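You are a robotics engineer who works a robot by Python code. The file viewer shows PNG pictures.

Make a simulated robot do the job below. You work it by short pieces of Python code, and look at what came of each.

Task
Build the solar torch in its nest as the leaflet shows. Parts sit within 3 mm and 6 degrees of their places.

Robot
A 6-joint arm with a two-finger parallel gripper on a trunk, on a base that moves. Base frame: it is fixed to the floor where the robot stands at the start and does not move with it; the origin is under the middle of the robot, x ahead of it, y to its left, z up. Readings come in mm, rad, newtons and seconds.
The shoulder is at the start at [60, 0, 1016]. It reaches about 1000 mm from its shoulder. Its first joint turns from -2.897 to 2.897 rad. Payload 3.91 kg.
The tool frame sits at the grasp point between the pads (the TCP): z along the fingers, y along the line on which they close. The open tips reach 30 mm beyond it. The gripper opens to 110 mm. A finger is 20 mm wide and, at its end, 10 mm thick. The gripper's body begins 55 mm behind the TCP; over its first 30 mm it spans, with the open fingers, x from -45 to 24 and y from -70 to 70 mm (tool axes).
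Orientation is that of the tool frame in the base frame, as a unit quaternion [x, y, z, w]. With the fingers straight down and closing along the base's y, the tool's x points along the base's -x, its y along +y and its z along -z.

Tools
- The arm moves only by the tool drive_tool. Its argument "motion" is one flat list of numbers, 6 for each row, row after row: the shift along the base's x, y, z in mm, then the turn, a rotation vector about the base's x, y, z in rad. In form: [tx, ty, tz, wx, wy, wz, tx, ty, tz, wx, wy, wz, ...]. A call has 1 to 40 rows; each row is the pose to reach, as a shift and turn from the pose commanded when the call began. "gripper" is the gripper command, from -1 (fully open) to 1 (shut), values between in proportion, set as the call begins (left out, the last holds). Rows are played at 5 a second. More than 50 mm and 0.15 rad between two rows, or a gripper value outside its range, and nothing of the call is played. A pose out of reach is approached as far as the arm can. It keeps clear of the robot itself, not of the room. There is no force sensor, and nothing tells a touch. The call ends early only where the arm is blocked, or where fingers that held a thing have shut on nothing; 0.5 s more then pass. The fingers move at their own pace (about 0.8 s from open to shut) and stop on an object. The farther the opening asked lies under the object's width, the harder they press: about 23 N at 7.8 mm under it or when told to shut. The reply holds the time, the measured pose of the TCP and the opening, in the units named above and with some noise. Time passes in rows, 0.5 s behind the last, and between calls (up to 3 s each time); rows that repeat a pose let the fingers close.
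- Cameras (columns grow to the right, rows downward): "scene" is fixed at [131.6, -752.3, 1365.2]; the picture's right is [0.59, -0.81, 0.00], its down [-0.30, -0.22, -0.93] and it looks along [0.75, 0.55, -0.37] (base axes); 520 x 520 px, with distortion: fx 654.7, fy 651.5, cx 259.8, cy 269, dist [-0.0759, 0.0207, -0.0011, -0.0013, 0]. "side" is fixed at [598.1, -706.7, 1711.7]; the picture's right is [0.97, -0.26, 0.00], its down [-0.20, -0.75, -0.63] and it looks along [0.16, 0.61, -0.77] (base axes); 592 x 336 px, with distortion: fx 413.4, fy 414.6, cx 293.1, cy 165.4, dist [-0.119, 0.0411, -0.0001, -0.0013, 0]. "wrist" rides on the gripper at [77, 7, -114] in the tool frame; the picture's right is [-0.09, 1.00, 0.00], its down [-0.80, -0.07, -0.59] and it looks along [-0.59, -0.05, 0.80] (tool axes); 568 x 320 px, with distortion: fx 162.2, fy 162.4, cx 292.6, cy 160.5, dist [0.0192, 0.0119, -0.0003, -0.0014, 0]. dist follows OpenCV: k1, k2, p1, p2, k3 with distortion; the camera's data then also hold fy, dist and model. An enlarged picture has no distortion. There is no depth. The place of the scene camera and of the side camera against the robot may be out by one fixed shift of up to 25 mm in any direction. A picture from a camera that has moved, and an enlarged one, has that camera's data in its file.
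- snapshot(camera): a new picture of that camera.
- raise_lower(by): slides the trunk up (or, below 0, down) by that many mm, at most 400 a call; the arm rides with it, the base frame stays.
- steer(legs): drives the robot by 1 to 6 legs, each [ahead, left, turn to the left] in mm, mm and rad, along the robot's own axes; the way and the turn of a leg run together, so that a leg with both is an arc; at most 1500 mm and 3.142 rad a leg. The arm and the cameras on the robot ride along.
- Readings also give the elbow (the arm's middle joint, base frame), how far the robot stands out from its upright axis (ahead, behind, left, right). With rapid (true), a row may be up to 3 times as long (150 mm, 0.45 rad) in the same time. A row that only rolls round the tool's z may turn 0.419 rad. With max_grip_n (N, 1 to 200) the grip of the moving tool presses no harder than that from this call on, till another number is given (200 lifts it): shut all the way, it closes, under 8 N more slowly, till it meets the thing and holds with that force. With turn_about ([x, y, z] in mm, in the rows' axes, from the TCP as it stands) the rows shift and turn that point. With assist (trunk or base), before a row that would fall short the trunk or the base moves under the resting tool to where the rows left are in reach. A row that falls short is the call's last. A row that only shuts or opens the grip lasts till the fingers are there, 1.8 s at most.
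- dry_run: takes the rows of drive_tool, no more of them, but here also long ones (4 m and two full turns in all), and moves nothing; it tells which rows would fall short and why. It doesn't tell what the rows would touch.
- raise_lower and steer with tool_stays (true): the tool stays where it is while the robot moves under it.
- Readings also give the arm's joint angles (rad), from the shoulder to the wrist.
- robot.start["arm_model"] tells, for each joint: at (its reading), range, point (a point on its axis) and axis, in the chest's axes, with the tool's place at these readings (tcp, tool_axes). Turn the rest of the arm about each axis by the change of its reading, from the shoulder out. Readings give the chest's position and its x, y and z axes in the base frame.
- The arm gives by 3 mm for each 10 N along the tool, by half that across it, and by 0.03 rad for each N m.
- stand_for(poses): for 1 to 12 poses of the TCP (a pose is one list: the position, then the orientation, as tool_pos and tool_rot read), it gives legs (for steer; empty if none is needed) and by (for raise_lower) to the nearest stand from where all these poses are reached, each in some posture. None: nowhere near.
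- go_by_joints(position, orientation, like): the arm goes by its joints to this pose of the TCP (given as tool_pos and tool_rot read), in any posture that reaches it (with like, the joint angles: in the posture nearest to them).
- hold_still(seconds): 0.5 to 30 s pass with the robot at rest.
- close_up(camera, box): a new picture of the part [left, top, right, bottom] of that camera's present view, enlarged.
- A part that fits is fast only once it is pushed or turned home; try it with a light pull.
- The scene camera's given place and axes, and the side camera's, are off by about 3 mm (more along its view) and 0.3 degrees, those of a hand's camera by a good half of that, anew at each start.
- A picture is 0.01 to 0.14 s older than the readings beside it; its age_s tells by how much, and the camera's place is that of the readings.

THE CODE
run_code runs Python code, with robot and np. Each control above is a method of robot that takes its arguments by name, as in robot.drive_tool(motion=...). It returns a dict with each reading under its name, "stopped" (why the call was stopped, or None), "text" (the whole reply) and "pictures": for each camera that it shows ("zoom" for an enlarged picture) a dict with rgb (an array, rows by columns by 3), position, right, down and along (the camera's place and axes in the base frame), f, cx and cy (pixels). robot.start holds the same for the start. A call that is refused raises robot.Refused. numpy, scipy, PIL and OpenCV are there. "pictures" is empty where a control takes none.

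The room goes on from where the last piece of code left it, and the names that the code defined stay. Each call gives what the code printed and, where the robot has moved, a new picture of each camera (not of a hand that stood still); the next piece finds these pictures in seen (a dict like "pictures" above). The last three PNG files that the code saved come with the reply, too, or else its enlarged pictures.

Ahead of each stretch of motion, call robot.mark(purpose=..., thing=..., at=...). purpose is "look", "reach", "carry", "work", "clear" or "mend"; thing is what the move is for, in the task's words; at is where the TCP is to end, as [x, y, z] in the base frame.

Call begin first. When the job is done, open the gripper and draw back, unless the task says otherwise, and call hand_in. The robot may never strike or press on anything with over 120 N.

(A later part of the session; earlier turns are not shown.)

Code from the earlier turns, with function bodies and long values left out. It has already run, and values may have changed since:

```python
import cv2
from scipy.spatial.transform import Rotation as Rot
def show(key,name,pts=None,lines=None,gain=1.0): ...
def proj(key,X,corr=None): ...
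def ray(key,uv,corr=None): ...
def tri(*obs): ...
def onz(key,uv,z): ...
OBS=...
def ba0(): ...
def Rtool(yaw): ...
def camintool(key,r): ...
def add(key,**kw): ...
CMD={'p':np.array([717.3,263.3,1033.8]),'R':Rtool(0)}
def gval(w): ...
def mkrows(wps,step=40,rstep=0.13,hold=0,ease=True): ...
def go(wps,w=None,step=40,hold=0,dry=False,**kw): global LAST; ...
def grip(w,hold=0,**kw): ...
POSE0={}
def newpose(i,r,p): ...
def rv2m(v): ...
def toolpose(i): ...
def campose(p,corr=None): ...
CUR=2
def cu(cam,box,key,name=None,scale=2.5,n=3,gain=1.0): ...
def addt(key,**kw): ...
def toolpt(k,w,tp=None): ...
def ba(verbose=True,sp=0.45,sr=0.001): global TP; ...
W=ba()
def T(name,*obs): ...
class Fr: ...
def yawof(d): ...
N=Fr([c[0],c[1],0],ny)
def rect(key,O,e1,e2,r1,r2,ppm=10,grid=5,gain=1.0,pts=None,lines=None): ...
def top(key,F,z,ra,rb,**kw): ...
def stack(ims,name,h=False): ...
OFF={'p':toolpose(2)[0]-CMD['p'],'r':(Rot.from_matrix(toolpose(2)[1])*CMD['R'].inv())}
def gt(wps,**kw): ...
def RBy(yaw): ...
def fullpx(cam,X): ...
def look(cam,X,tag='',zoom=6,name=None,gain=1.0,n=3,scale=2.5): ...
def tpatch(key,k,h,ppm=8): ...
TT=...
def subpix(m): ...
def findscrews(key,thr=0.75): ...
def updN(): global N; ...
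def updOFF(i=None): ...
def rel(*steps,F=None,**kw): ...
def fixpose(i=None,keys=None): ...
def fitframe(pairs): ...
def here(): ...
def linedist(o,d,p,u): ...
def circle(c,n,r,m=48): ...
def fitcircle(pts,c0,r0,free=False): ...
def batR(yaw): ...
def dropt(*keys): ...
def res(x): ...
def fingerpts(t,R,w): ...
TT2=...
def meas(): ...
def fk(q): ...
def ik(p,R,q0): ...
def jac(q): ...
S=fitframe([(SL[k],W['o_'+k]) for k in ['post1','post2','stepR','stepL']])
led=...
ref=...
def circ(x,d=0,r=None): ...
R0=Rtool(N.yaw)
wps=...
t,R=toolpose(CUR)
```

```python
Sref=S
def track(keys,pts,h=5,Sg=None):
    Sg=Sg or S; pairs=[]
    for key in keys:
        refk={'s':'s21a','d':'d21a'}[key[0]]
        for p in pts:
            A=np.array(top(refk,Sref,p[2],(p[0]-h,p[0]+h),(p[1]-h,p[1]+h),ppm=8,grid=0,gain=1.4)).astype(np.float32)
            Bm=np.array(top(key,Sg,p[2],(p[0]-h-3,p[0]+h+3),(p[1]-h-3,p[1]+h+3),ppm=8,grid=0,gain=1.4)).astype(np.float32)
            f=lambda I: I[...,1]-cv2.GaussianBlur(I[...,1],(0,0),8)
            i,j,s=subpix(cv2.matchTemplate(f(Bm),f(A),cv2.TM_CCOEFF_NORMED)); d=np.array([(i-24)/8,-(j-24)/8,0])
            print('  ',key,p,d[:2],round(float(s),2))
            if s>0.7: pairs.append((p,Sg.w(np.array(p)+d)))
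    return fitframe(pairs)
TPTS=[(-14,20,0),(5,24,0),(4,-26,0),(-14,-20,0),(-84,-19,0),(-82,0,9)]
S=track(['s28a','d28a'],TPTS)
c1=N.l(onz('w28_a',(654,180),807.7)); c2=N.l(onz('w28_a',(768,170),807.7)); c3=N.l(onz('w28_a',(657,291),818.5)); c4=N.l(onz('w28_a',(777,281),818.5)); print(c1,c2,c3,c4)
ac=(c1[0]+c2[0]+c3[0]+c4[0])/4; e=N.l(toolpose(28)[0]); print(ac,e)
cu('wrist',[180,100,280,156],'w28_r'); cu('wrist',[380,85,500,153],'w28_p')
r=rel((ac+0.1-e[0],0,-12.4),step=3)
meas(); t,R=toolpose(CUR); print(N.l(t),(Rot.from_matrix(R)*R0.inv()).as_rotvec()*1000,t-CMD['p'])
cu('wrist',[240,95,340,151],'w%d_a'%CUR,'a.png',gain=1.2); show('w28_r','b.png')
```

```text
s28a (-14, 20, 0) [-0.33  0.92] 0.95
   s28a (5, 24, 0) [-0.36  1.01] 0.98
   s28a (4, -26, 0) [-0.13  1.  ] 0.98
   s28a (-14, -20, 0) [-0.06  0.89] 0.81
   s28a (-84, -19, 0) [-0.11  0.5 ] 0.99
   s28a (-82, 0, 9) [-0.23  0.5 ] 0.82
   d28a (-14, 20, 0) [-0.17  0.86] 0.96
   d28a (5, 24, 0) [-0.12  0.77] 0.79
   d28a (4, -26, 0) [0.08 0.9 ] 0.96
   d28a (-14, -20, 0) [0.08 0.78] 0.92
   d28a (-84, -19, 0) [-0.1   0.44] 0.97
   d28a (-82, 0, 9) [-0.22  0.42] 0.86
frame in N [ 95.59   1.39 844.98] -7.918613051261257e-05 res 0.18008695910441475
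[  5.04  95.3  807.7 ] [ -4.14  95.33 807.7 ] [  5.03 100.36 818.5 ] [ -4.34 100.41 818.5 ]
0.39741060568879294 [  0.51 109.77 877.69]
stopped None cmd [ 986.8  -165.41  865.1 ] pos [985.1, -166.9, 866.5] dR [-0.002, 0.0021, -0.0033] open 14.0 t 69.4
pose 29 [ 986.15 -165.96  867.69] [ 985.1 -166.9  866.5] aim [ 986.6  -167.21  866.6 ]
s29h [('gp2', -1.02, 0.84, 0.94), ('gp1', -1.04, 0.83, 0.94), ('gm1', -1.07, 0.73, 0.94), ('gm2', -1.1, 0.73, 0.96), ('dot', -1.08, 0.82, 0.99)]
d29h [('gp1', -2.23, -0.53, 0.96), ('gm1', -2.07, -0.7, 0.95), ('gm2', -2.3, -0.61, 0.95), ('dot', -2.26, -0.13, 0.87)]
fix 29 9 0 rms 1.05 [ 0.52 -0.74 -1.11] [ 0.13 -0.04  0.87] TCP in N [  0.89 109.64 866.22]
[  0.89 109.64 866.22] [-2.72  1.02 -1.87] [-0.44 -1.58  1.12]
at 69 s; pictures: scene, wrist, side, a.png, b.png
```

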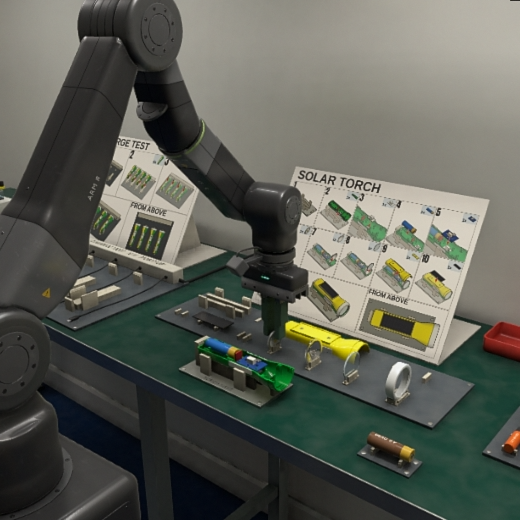

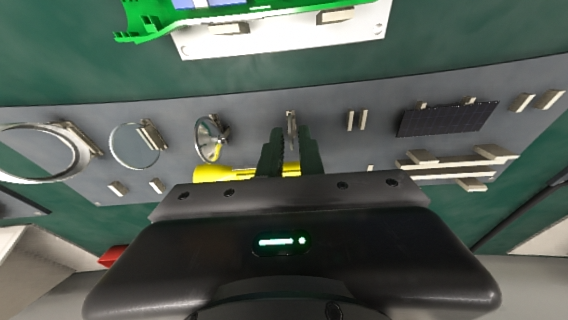

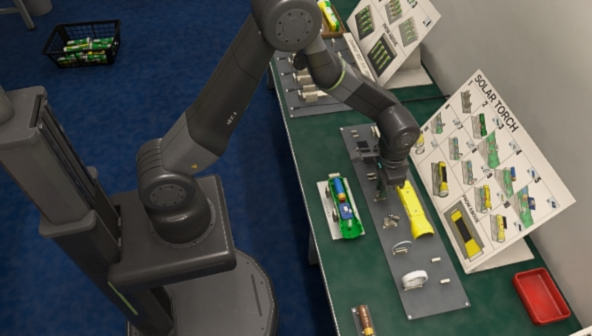

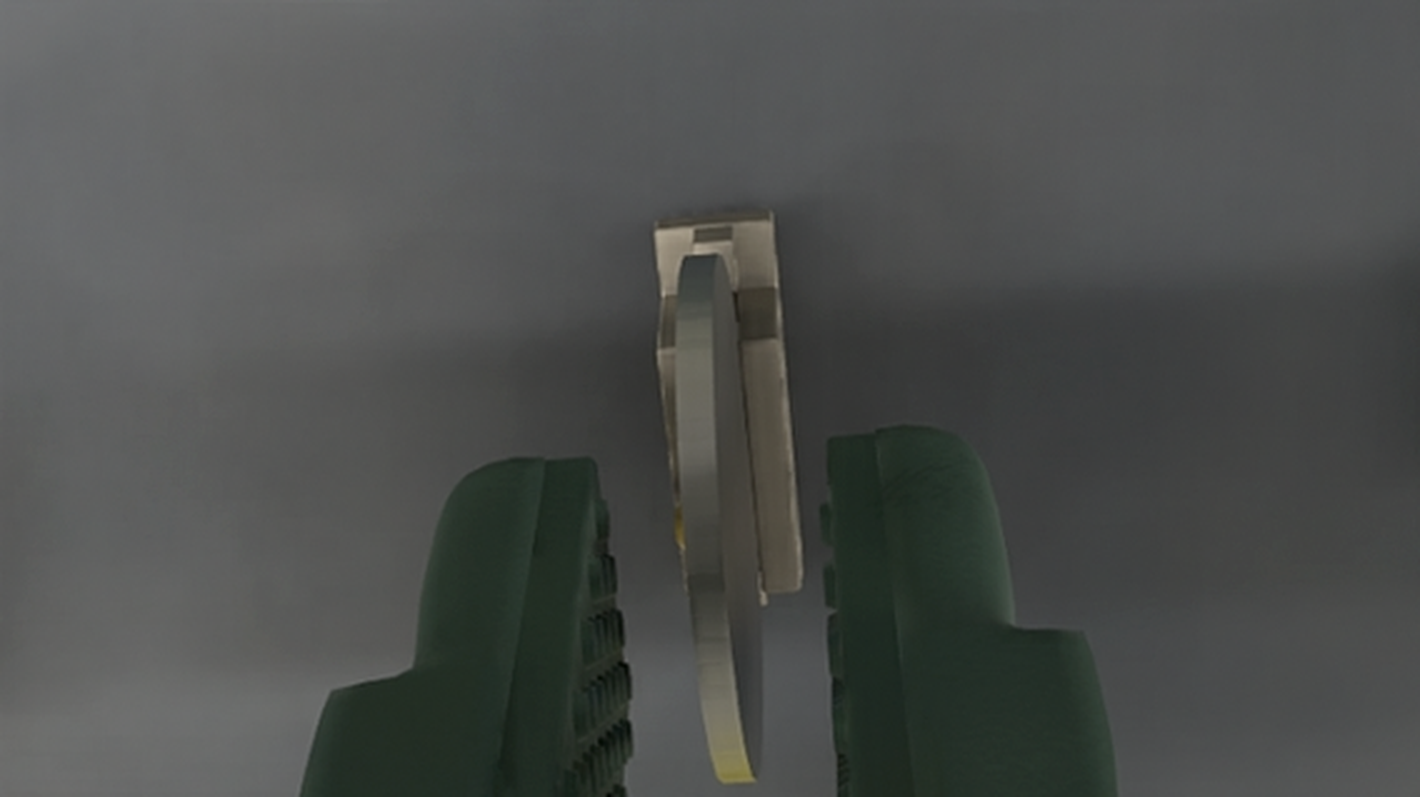

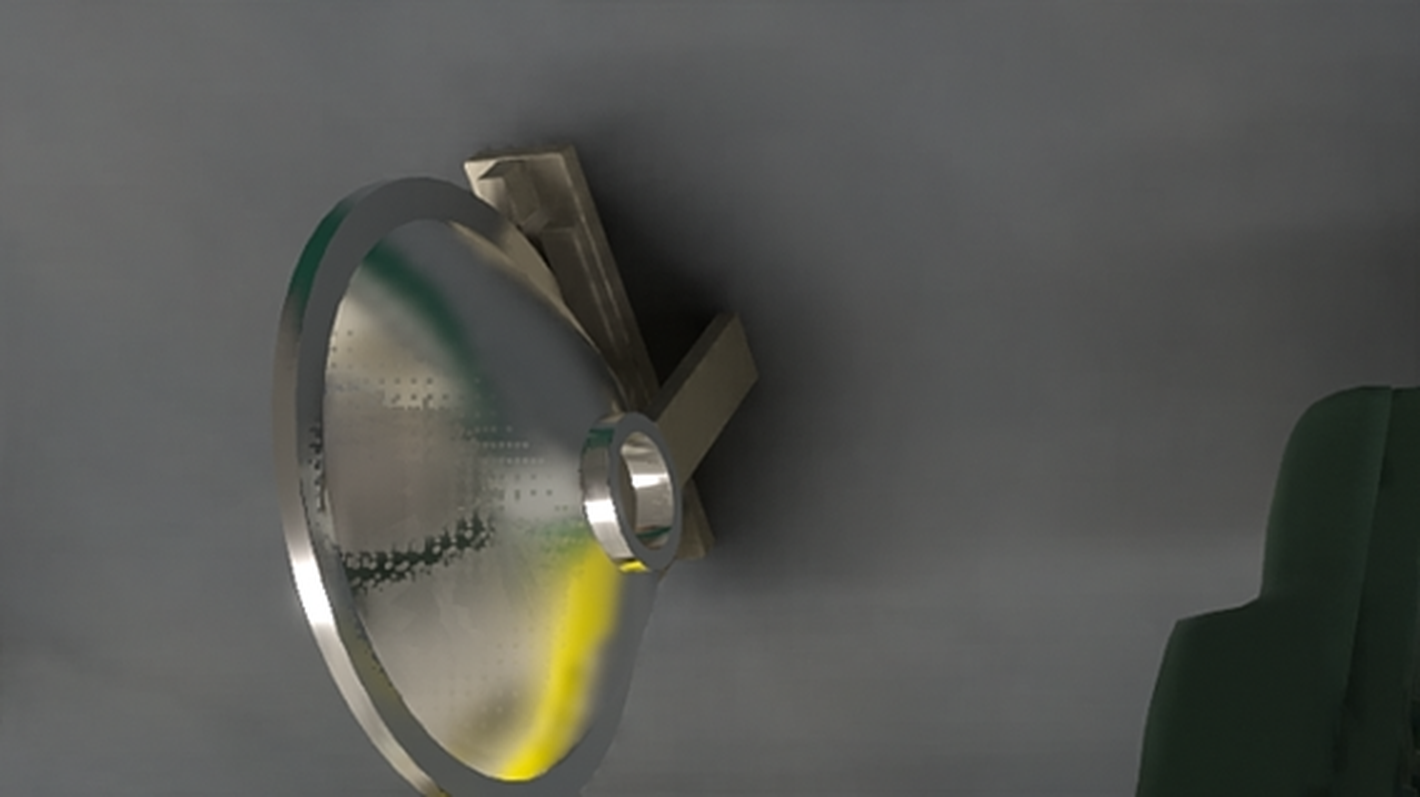

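```python
p0=toolpose(CUR)[0]; updOFF()
r=grip(0,max_grip_n=200)
if 0.4<r['opening']<4:
    a=p0+[0,0,17]-OFF['p']
    OFF['p']=np.array([-0.3,-1.7,1.5]); OFF['r']=Rot.from_rotvec([-0.001,0.001,-0.001]); RS=Rtool(S.yaw)
    robot.mark(purpose='carry',thing='LED disc',at=S.w(-13.85,-0.2,39.3).tolist())
    wps=[(a+OFF['p'],None,8),(p0+[-12,-8,52],None,25),(S.w(-18,10,80),RS,35),(S.w(-13.85,-0.2,65),RS,12),(S.w(-13.85,-0.2,53.5),None,5)]
    r=gt(wps)
    meas(); t,R=toolpose(CUR); print(S.l(t), (Rot.from_matrix(R)*RS.inv()).as_rotvec()*1000,t-CMD['p'])
    cu('wrist',[230,90,350,158],'w%d_a'%CUR,'a.png',gain=1.3); look('scene',S.w(-25,0,5),'a',name='b.png',gain=1.6); look('side',S.w(-25,0,5),'a',name='c.png',gain=1.3)
```

```text
OFF [-0.44 -1.58  1.12] [-2.72  3.02 -1.88]
stopped None cmd [ 986.8  -165.41  865.1 ] pos [987.8, -167.2, 867.8] dR [-0.002, 0.0021, -0.0033] open 1.5 t 70.0
stopped None cmd [ 873.19 -238.96  896.98] pos [874.1, -239.8, 899.0] dR [-0.001, 0.001, -0.0023] open 1.5 t 72.7
pose 30 [ 875.15 -239.68  898.2 ] [ 874.1 -239.8  899. ] aim [ 872.89 -240.66  898.48]
s30h [('gp2', 0.78, 0.48, 0.94), ('gp1', 0.71, 0.5, 0.95), ('gm1', 0.59, 0.49, 0.96), ('gm2', 0.51, 0.53, 0.96), ('dot', 0.67, 0.46, 0.99)]
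d30h [('gp1', 0.65, 1.75, 0.92), ('gm1', 0.91, 2.24, 0.93), ('gm2', 0.77, 2.2, 0.95)]
fix 30 8 0 rms 1.15 [-0.67  0.04 -0.09] [ 0.54 -0.31  0.56] TCP in N [ 80.68   2.39 898.35]
[-14.92   1.    53.37] [ 0.09  0.4  -0.11] [ 0.97 -0.72  1.37]
at 73 s; pictures: scene, wrist, side, a.png, b.png, c.png
```

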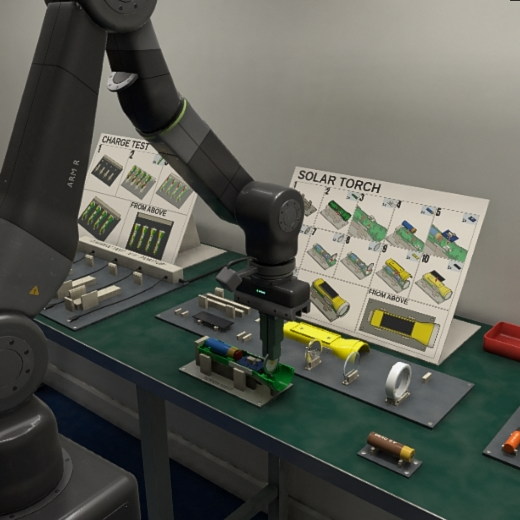

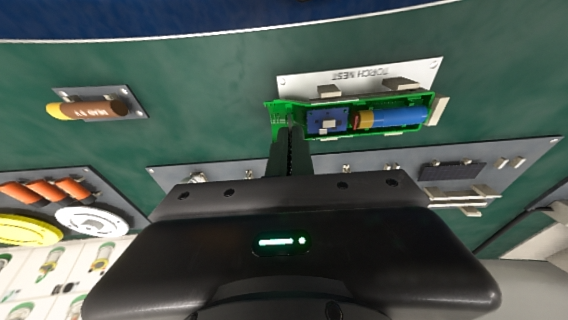

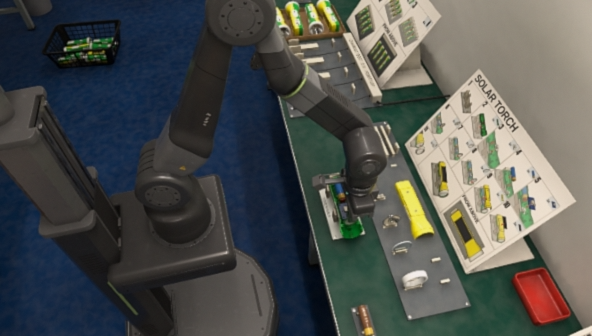

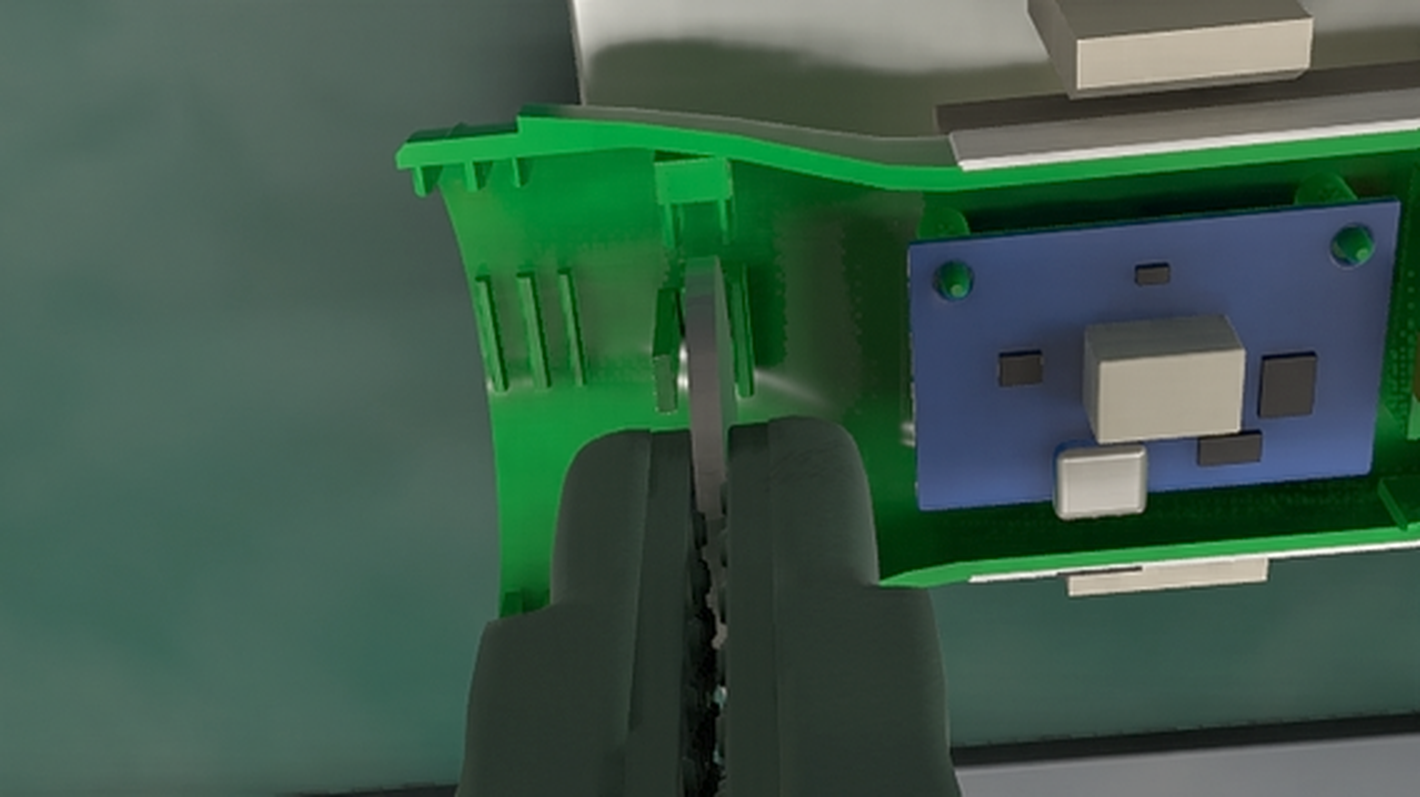

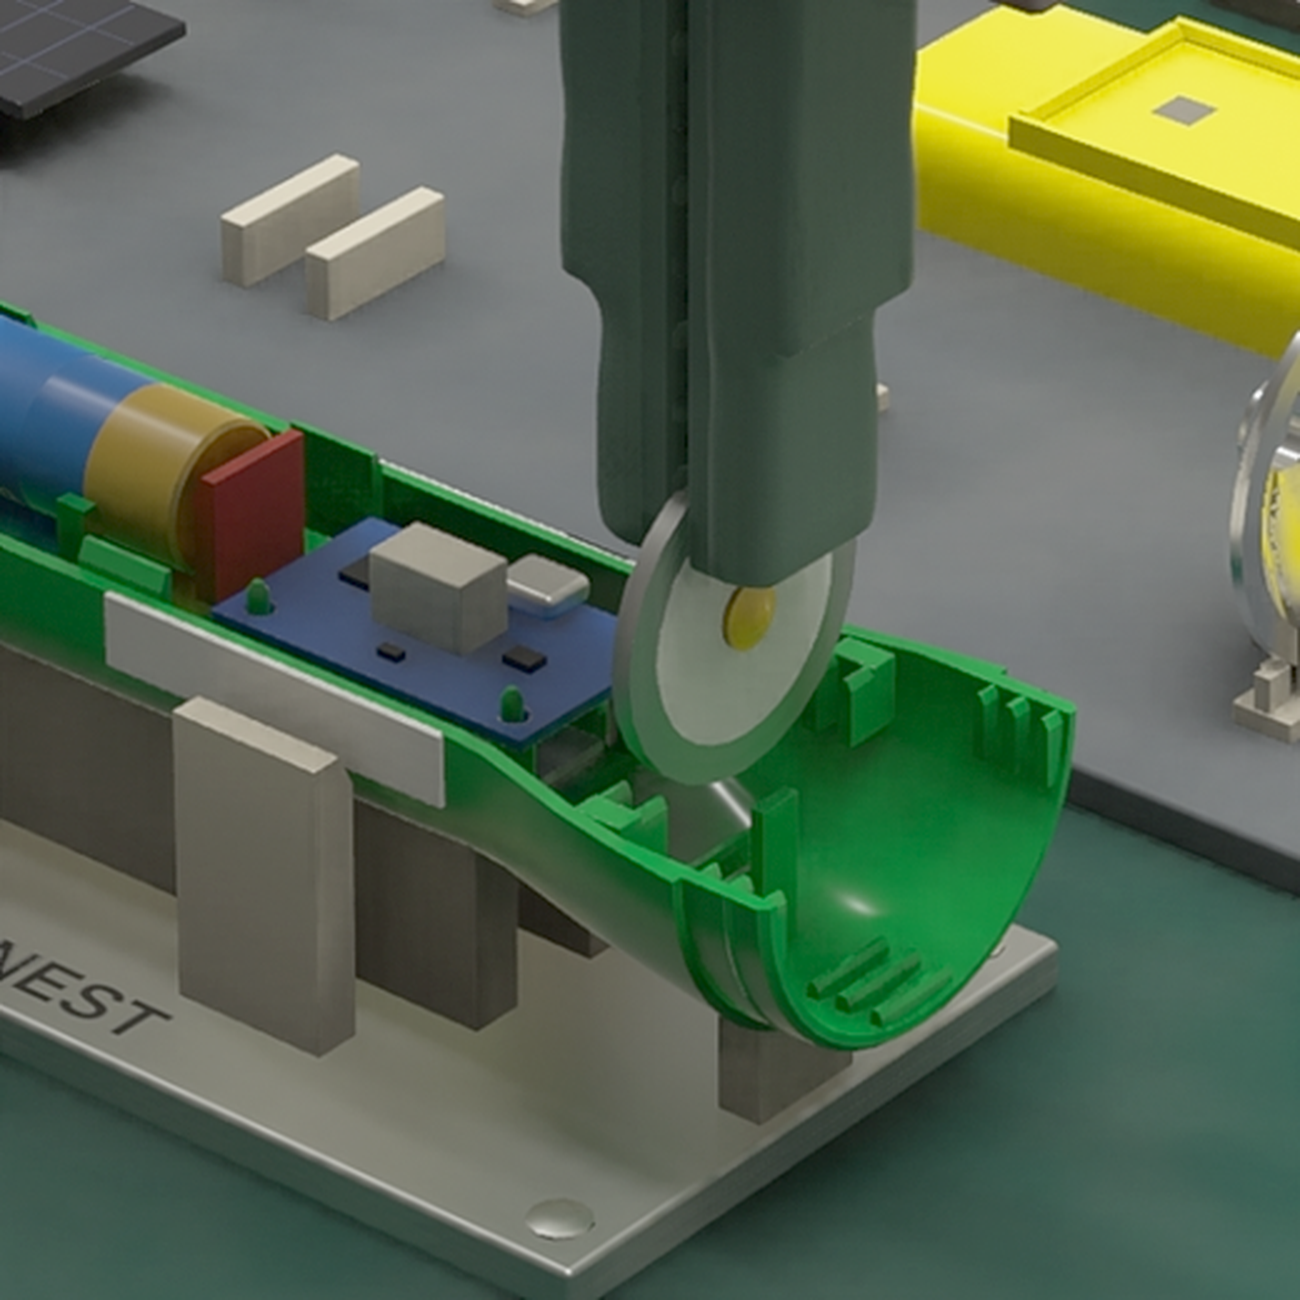

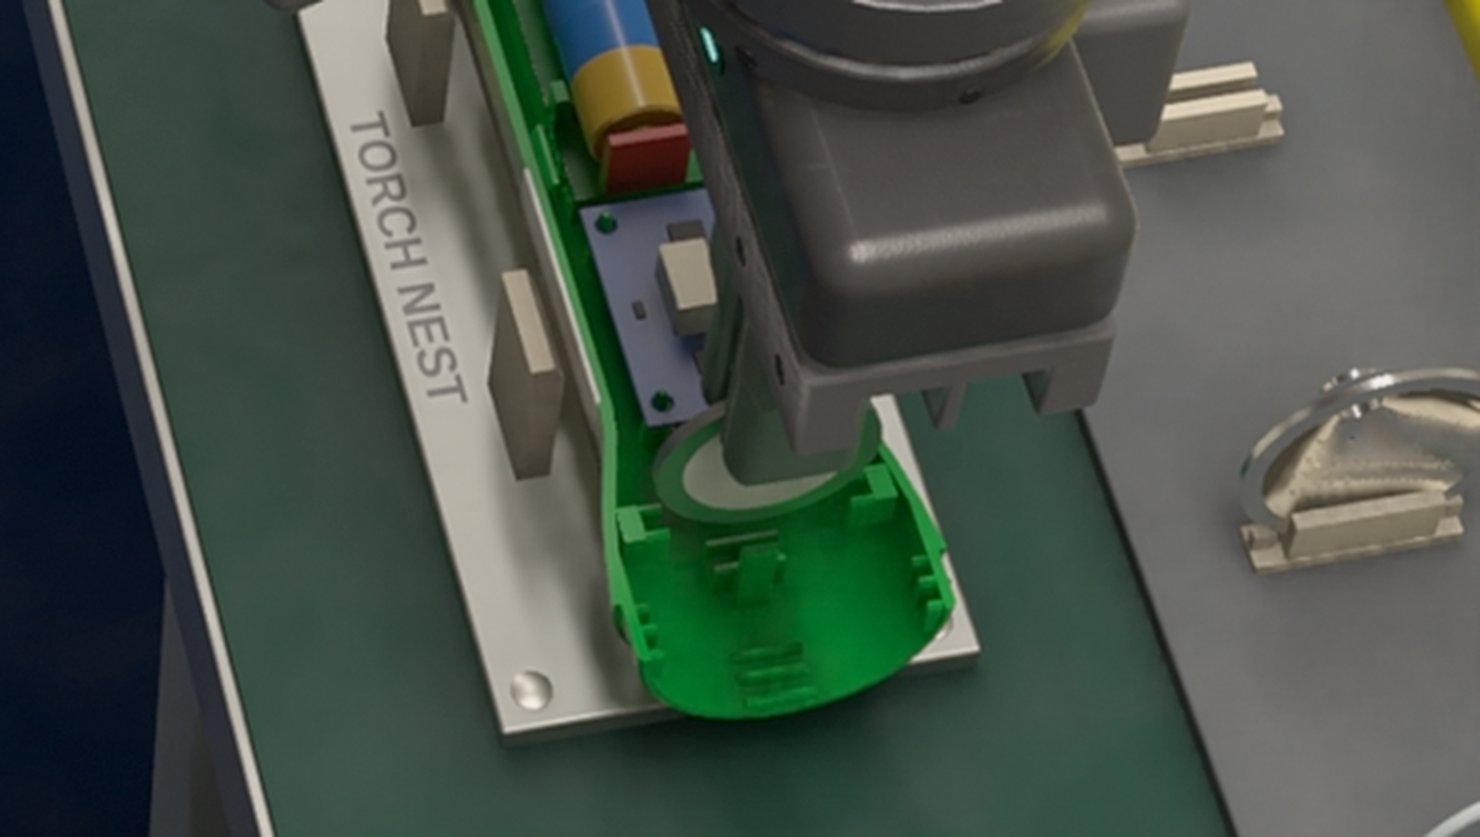

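```python
add('w30_a',np4=(1077,41),np3=(1311,17),np8=(1070,596),np7=(1267,580))
dropt('d30h'); fixpose(); t,R=toolpose(CUR); print(S.l(t),(Rot.from_matrix(R)*RS.inv()).as_rotvec()*1000)
x=fitcircle([('s30a',(858,560)),('s30a',(695,785)),('s30a',(632,680)),('s30a',(810,700)),('s30a',(662,560)),('d30a',(657,490)),('d30a',(735,523)),('d30a',(881,425)),('d30a',(830,490)),('w30_a',(686,262)),('w30_a',(690,400))],S.w(-13,0,14),19.1,free=True); print(S.l(x[:3]))
top('w30_a',S,0,(-30,15),(-32,5),ppm=28,grid=1,gain=1.3).save('a.png')
for uv in [(686,275),(718,270),(691,420),(723,418)]:
    o,d=ray('w30_a',uv); o=S.l(o); d=S.R.T@d; c=S.l(x[:3]); 
    A=d[1]**2+d[2]**2; Bq=2*((o[1]-c[1])*d[1]+(o[2]-c[2])*d[2]); Cq=(o[1]-c[1])**2+(o[2]-c[2])**2-19.1**2; s=(-Bq-np.sqrt(max(Bq*Bq-4*A*Cq,0)))/2/A; print(o+s*d)
```

```text
fix 30 5 4 rms 0.69 [-1.42 -0.44  0.28] [-0.4   0.66 -0.55] TCP in N [ 81.21   1.67 898.73]
[-14.39   0.28  53.75] [-0.85  1.36 -1.22]
circle [ 82.32   2.05 859.04] r 18.94 tilt [0.31 0.09] res 2.7
[-13.28   0.66  14.06]
[-13.29 -18.43  14.41]
[-15.94 -18.43  13.93]
[-13.29 -11.93  28.42]
[-15.81 -11.89  28.45]
at 73 s; pictures: a.png
```

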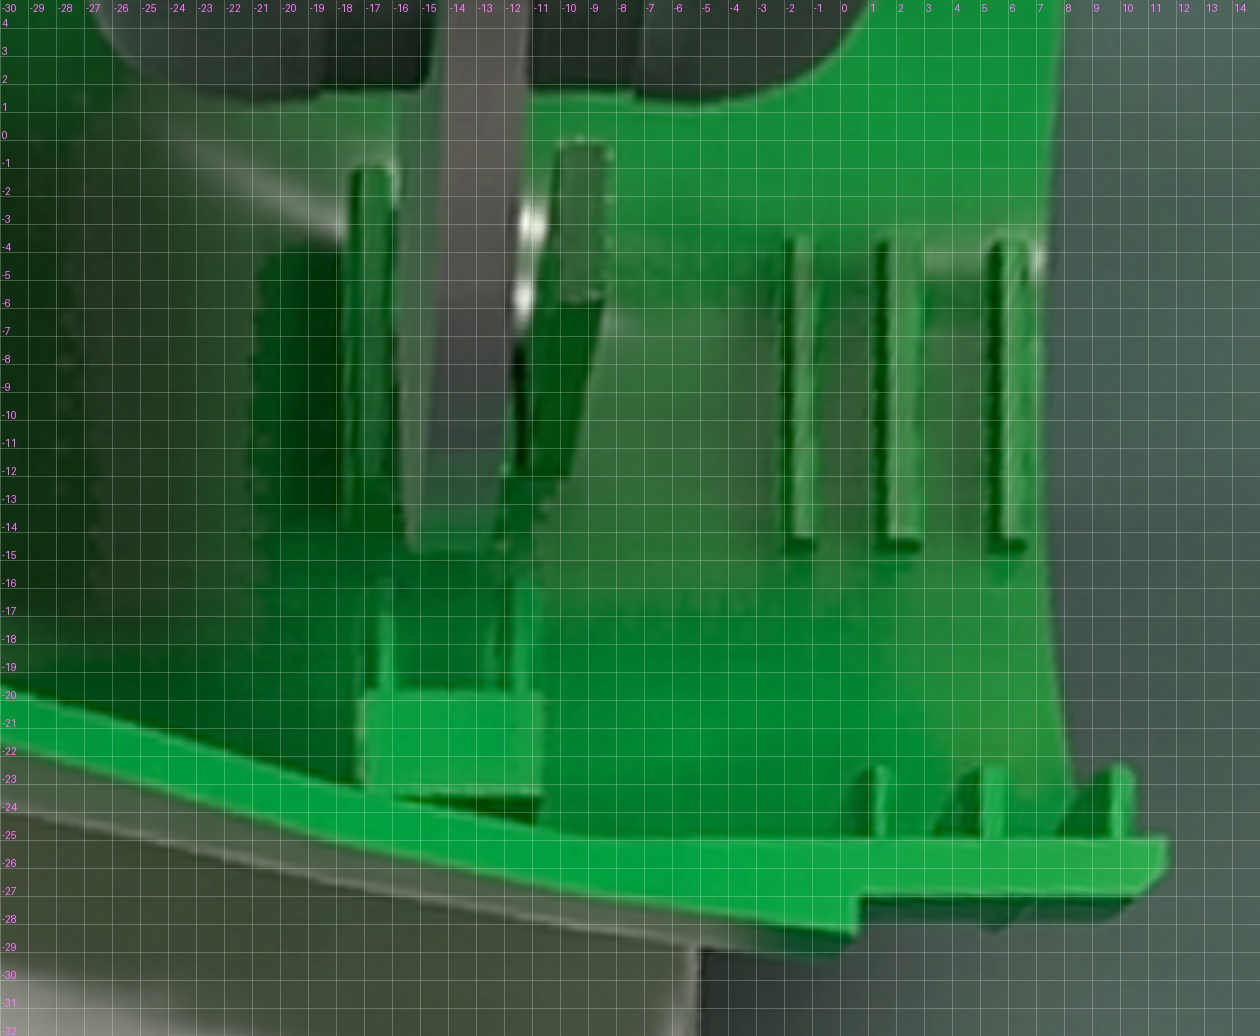

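```python
def autow(key,refk,names,h=4):
    for k in names:
        X=W[k]; ob=[uv for kk,uv in OBS[k] if kk==refk][0]; Xr=onz(refk,ob,X[2])
        A=np.array(rect(refk,Xr,N.R[:,0],N.R[:,1],(-h,h),(-h,h),ppm=8,grid=0).convert('L')).astype(np.float32)
        Bm=np.array(rect(key,X,N.R[:,0],N.R[:,1],(-h-3,h+3),(-h-3,h+3),ppm=8,grid=0).convert('L')).astype(np.float32)
        i,j,s=subpix(cv2.matchTemplate(Bm,A,cv2.TM_CCOEFF_NORMED)); d=np.array([(i-24)/8,-(j-24)/8,0]); print('  ',k,d[:2],round(float(s),2))
        if s>0.85: add(key,**{k:tuple(proj(key,X+N.R@d))})
def measD(pics=True):
    here(); t,R=toolpose(CUR); TT.update(TT2); findscrews(look('scene',t+R@[20,0,-60],'h',n=2))
    cu('wrist',[230,90,350,158],'w%d_a'%CUR,'a.png' if pics else None,gain=1.3); cu('wrist',[290,75,410,143],'w%d_n'%CUR); autow('w%d_n'%CUR,'w30_a',['np4','np3'],h=3)
    fixpose(); t,R=toolpose(CUR); print('TCP in S',S.l(t),(Rot.from_matrix(R)*RS.inv()).as_rotvec()*1000,'off',t-CMD['p'])
    look('scene',S.w(-25,0,5),'a',name='b.png' if pics else None,gain=1.6)
r=rel((0.5,-0.8,-1.5,1),(0.5,-0.8,-6.5,1.5),F=S)
measD()
```

```text
stopped None cmd [ 872.36 -239.41  890.48] pos [871.6, -242.3, 892.5] dR [-0.001, 0.001, -0.0023] open 1.5 t 74.2
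pose 31 [ 871.95 -241.42  891.52] [ 871.6 -242.3  892.5] aim [ 872.06 -241.11  891.98]
s31h [('gp2', 0.91, 0.64, 0.94), ('gp1', 0.85, 0.67, 0.94), ('gm1', 0.74, 0.68, 0.96), ('gm2', 0.66, 0.72, 0.97), ('dot', 0.75, 0.62, 0.99)]
   np4 [-0.03  1.22] 0.98
   np3 [3.   2.25] 0.0
fix 31 5 1 rms 0.42 [-1.15 -0.02 -0.01] [0.71 0.44 0.31] TCP in N [ 82.92  -0.94 891.81]
TCP in S [-12.68  -2.33  46.83] [-0.41 -0.2  -0.9 ] off [-1.67 -2.29  1.33]
at 74 s; pictures: scene, wrist, side, a.png, b.png
```

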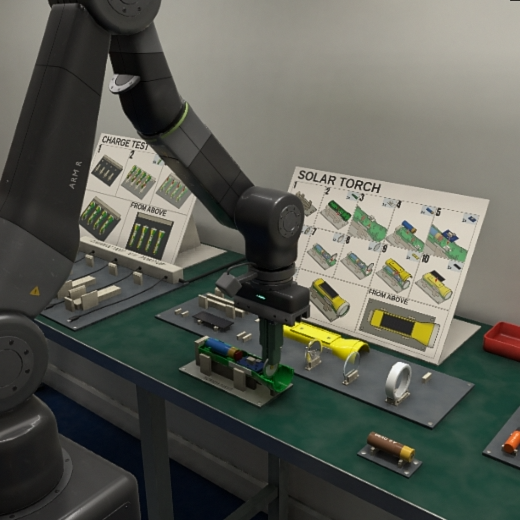

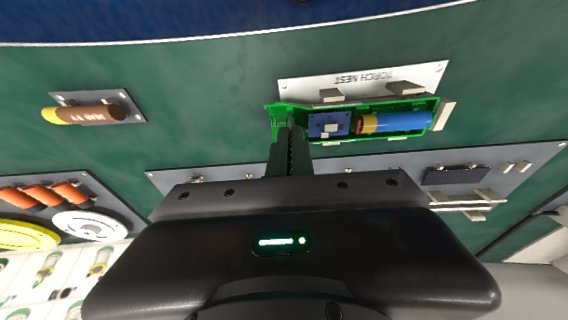

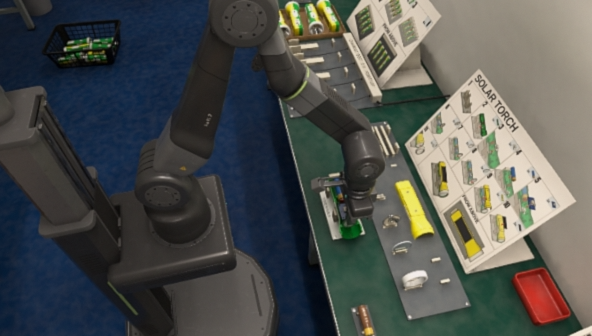

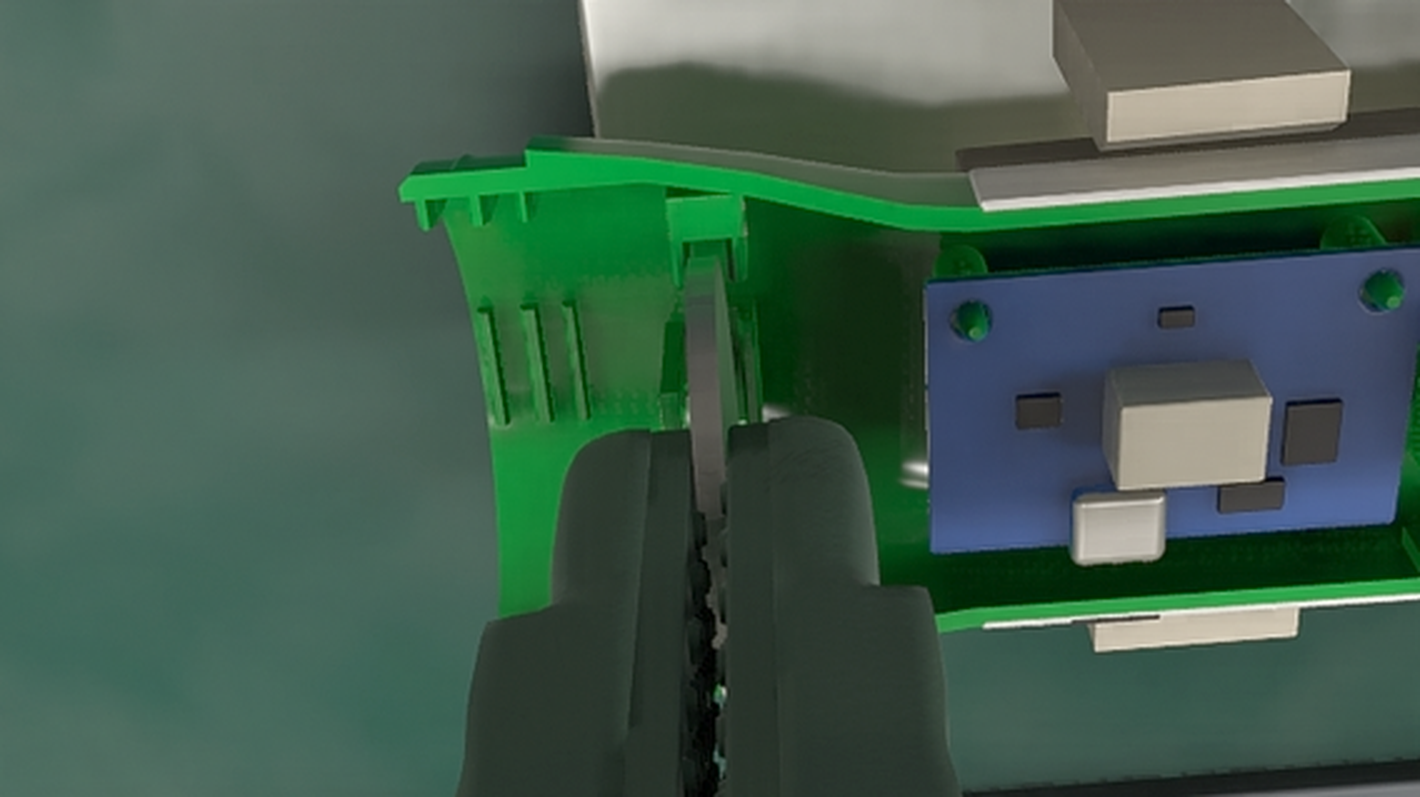

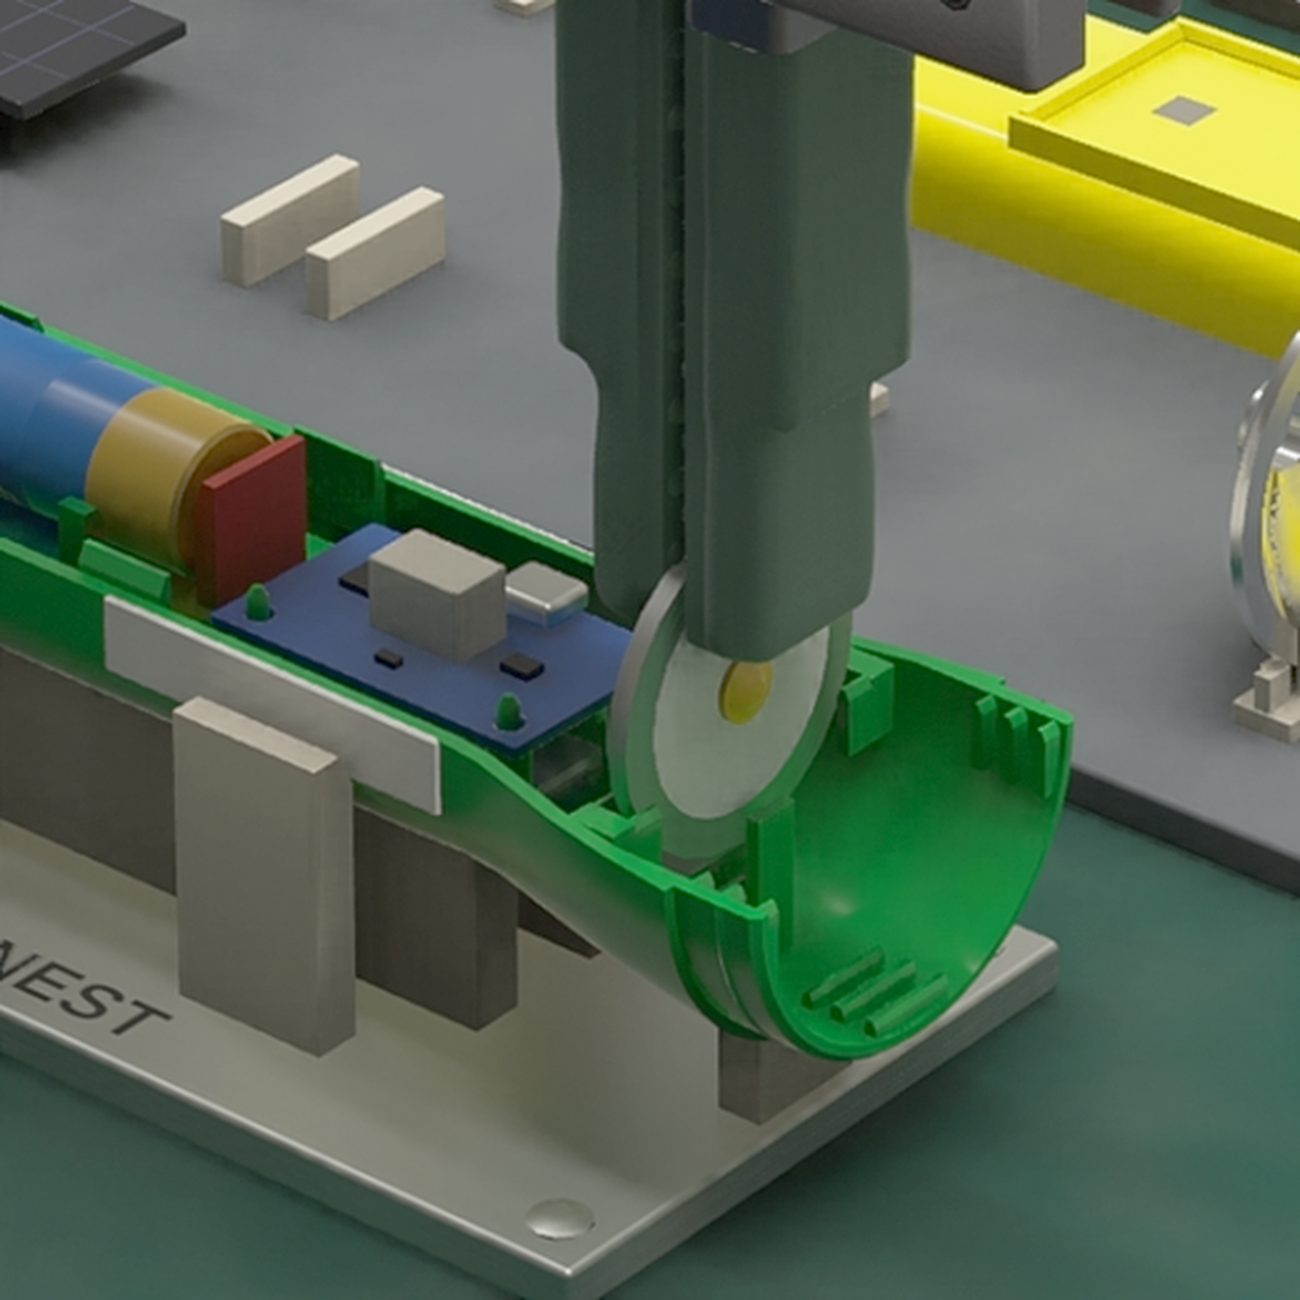

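```python
TP2=[(5,24,0),(4,-26,0),(-84,-19,0),(-40,-19,0)]
S=track(['s31a'],TP2)
MO=np.array([-0.3,-1.6,1.6])
def aim(a,b,z,k=0.3):
    off=MO+k*((toolpose(CUR)[0]-POSE0[CUR]['cmd'][0])-MO); off[2]=MO[2]
    return S.w(a,b,z)-off
print(S.l(toolpose(CUR)[0]),S.R.T@(aim(-13.7,-0.4,39.3)-CMD['p']))
r=go([(aim(-13.7,-0.4,44.5),None,1.5),(aim(-13.7,-0.4,38.6),None,1.5)])
measD()
```

```text
s31a (5, 24, 0) [ 1.1  -1.84] 0.95
   s31a (4, -26, 0) [ 0.59 -1.84] 0.91
   s31a (-84, -19, 0) [ 0.56 -0.76] 0.95
   s31a (-40, -19, 0) [ 0.67 -1.32] 0.76
frame in N [ 96.44  -0.4  844.98] -0.6762520267149681 res 0.06310526996270482
[-13.52  -0.7   46.83] [ 0.37 -0.61 -7.8 ]
stopped None cmd [ 871.72 -239.73  881.98] pos [872.8, -240.6, 884.5] dR [-0.001, 0.001, -0.0023] open 1.5 t 75.6
pose 32 [ 872.12 -240.42  884.09] [ 872.8 -240.6  884.5] aim [ 871.42 -241.43  883.48]
s32h [('gp2', 0.12, 0.34, 0.94), ('gp1', 0.08, 0.35, 0.91), ('gm1', -0.0, 0.33, 0.97), ('gm2', -0.06, 0.34, 0.95), ('dot', 0.01, 0.32, 0.99)]
   np4 [-0.8   1.01] 0.98
   np3 [3.   2.12] 0.0
fix 32 5 1 rms 0.42 [-1.09 -0.75  0.28] [0.02 0.27 0.22] TCP in N [ 82.41  -0.44 884.5 ]
TCP in S [-14.03  -0.21  39.52] [-0.64 -0.24 -1.03] off [-0.49 -1.49  2.52]
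at 76 s; pictures: scene, wrist, side, a.png, b.png
```

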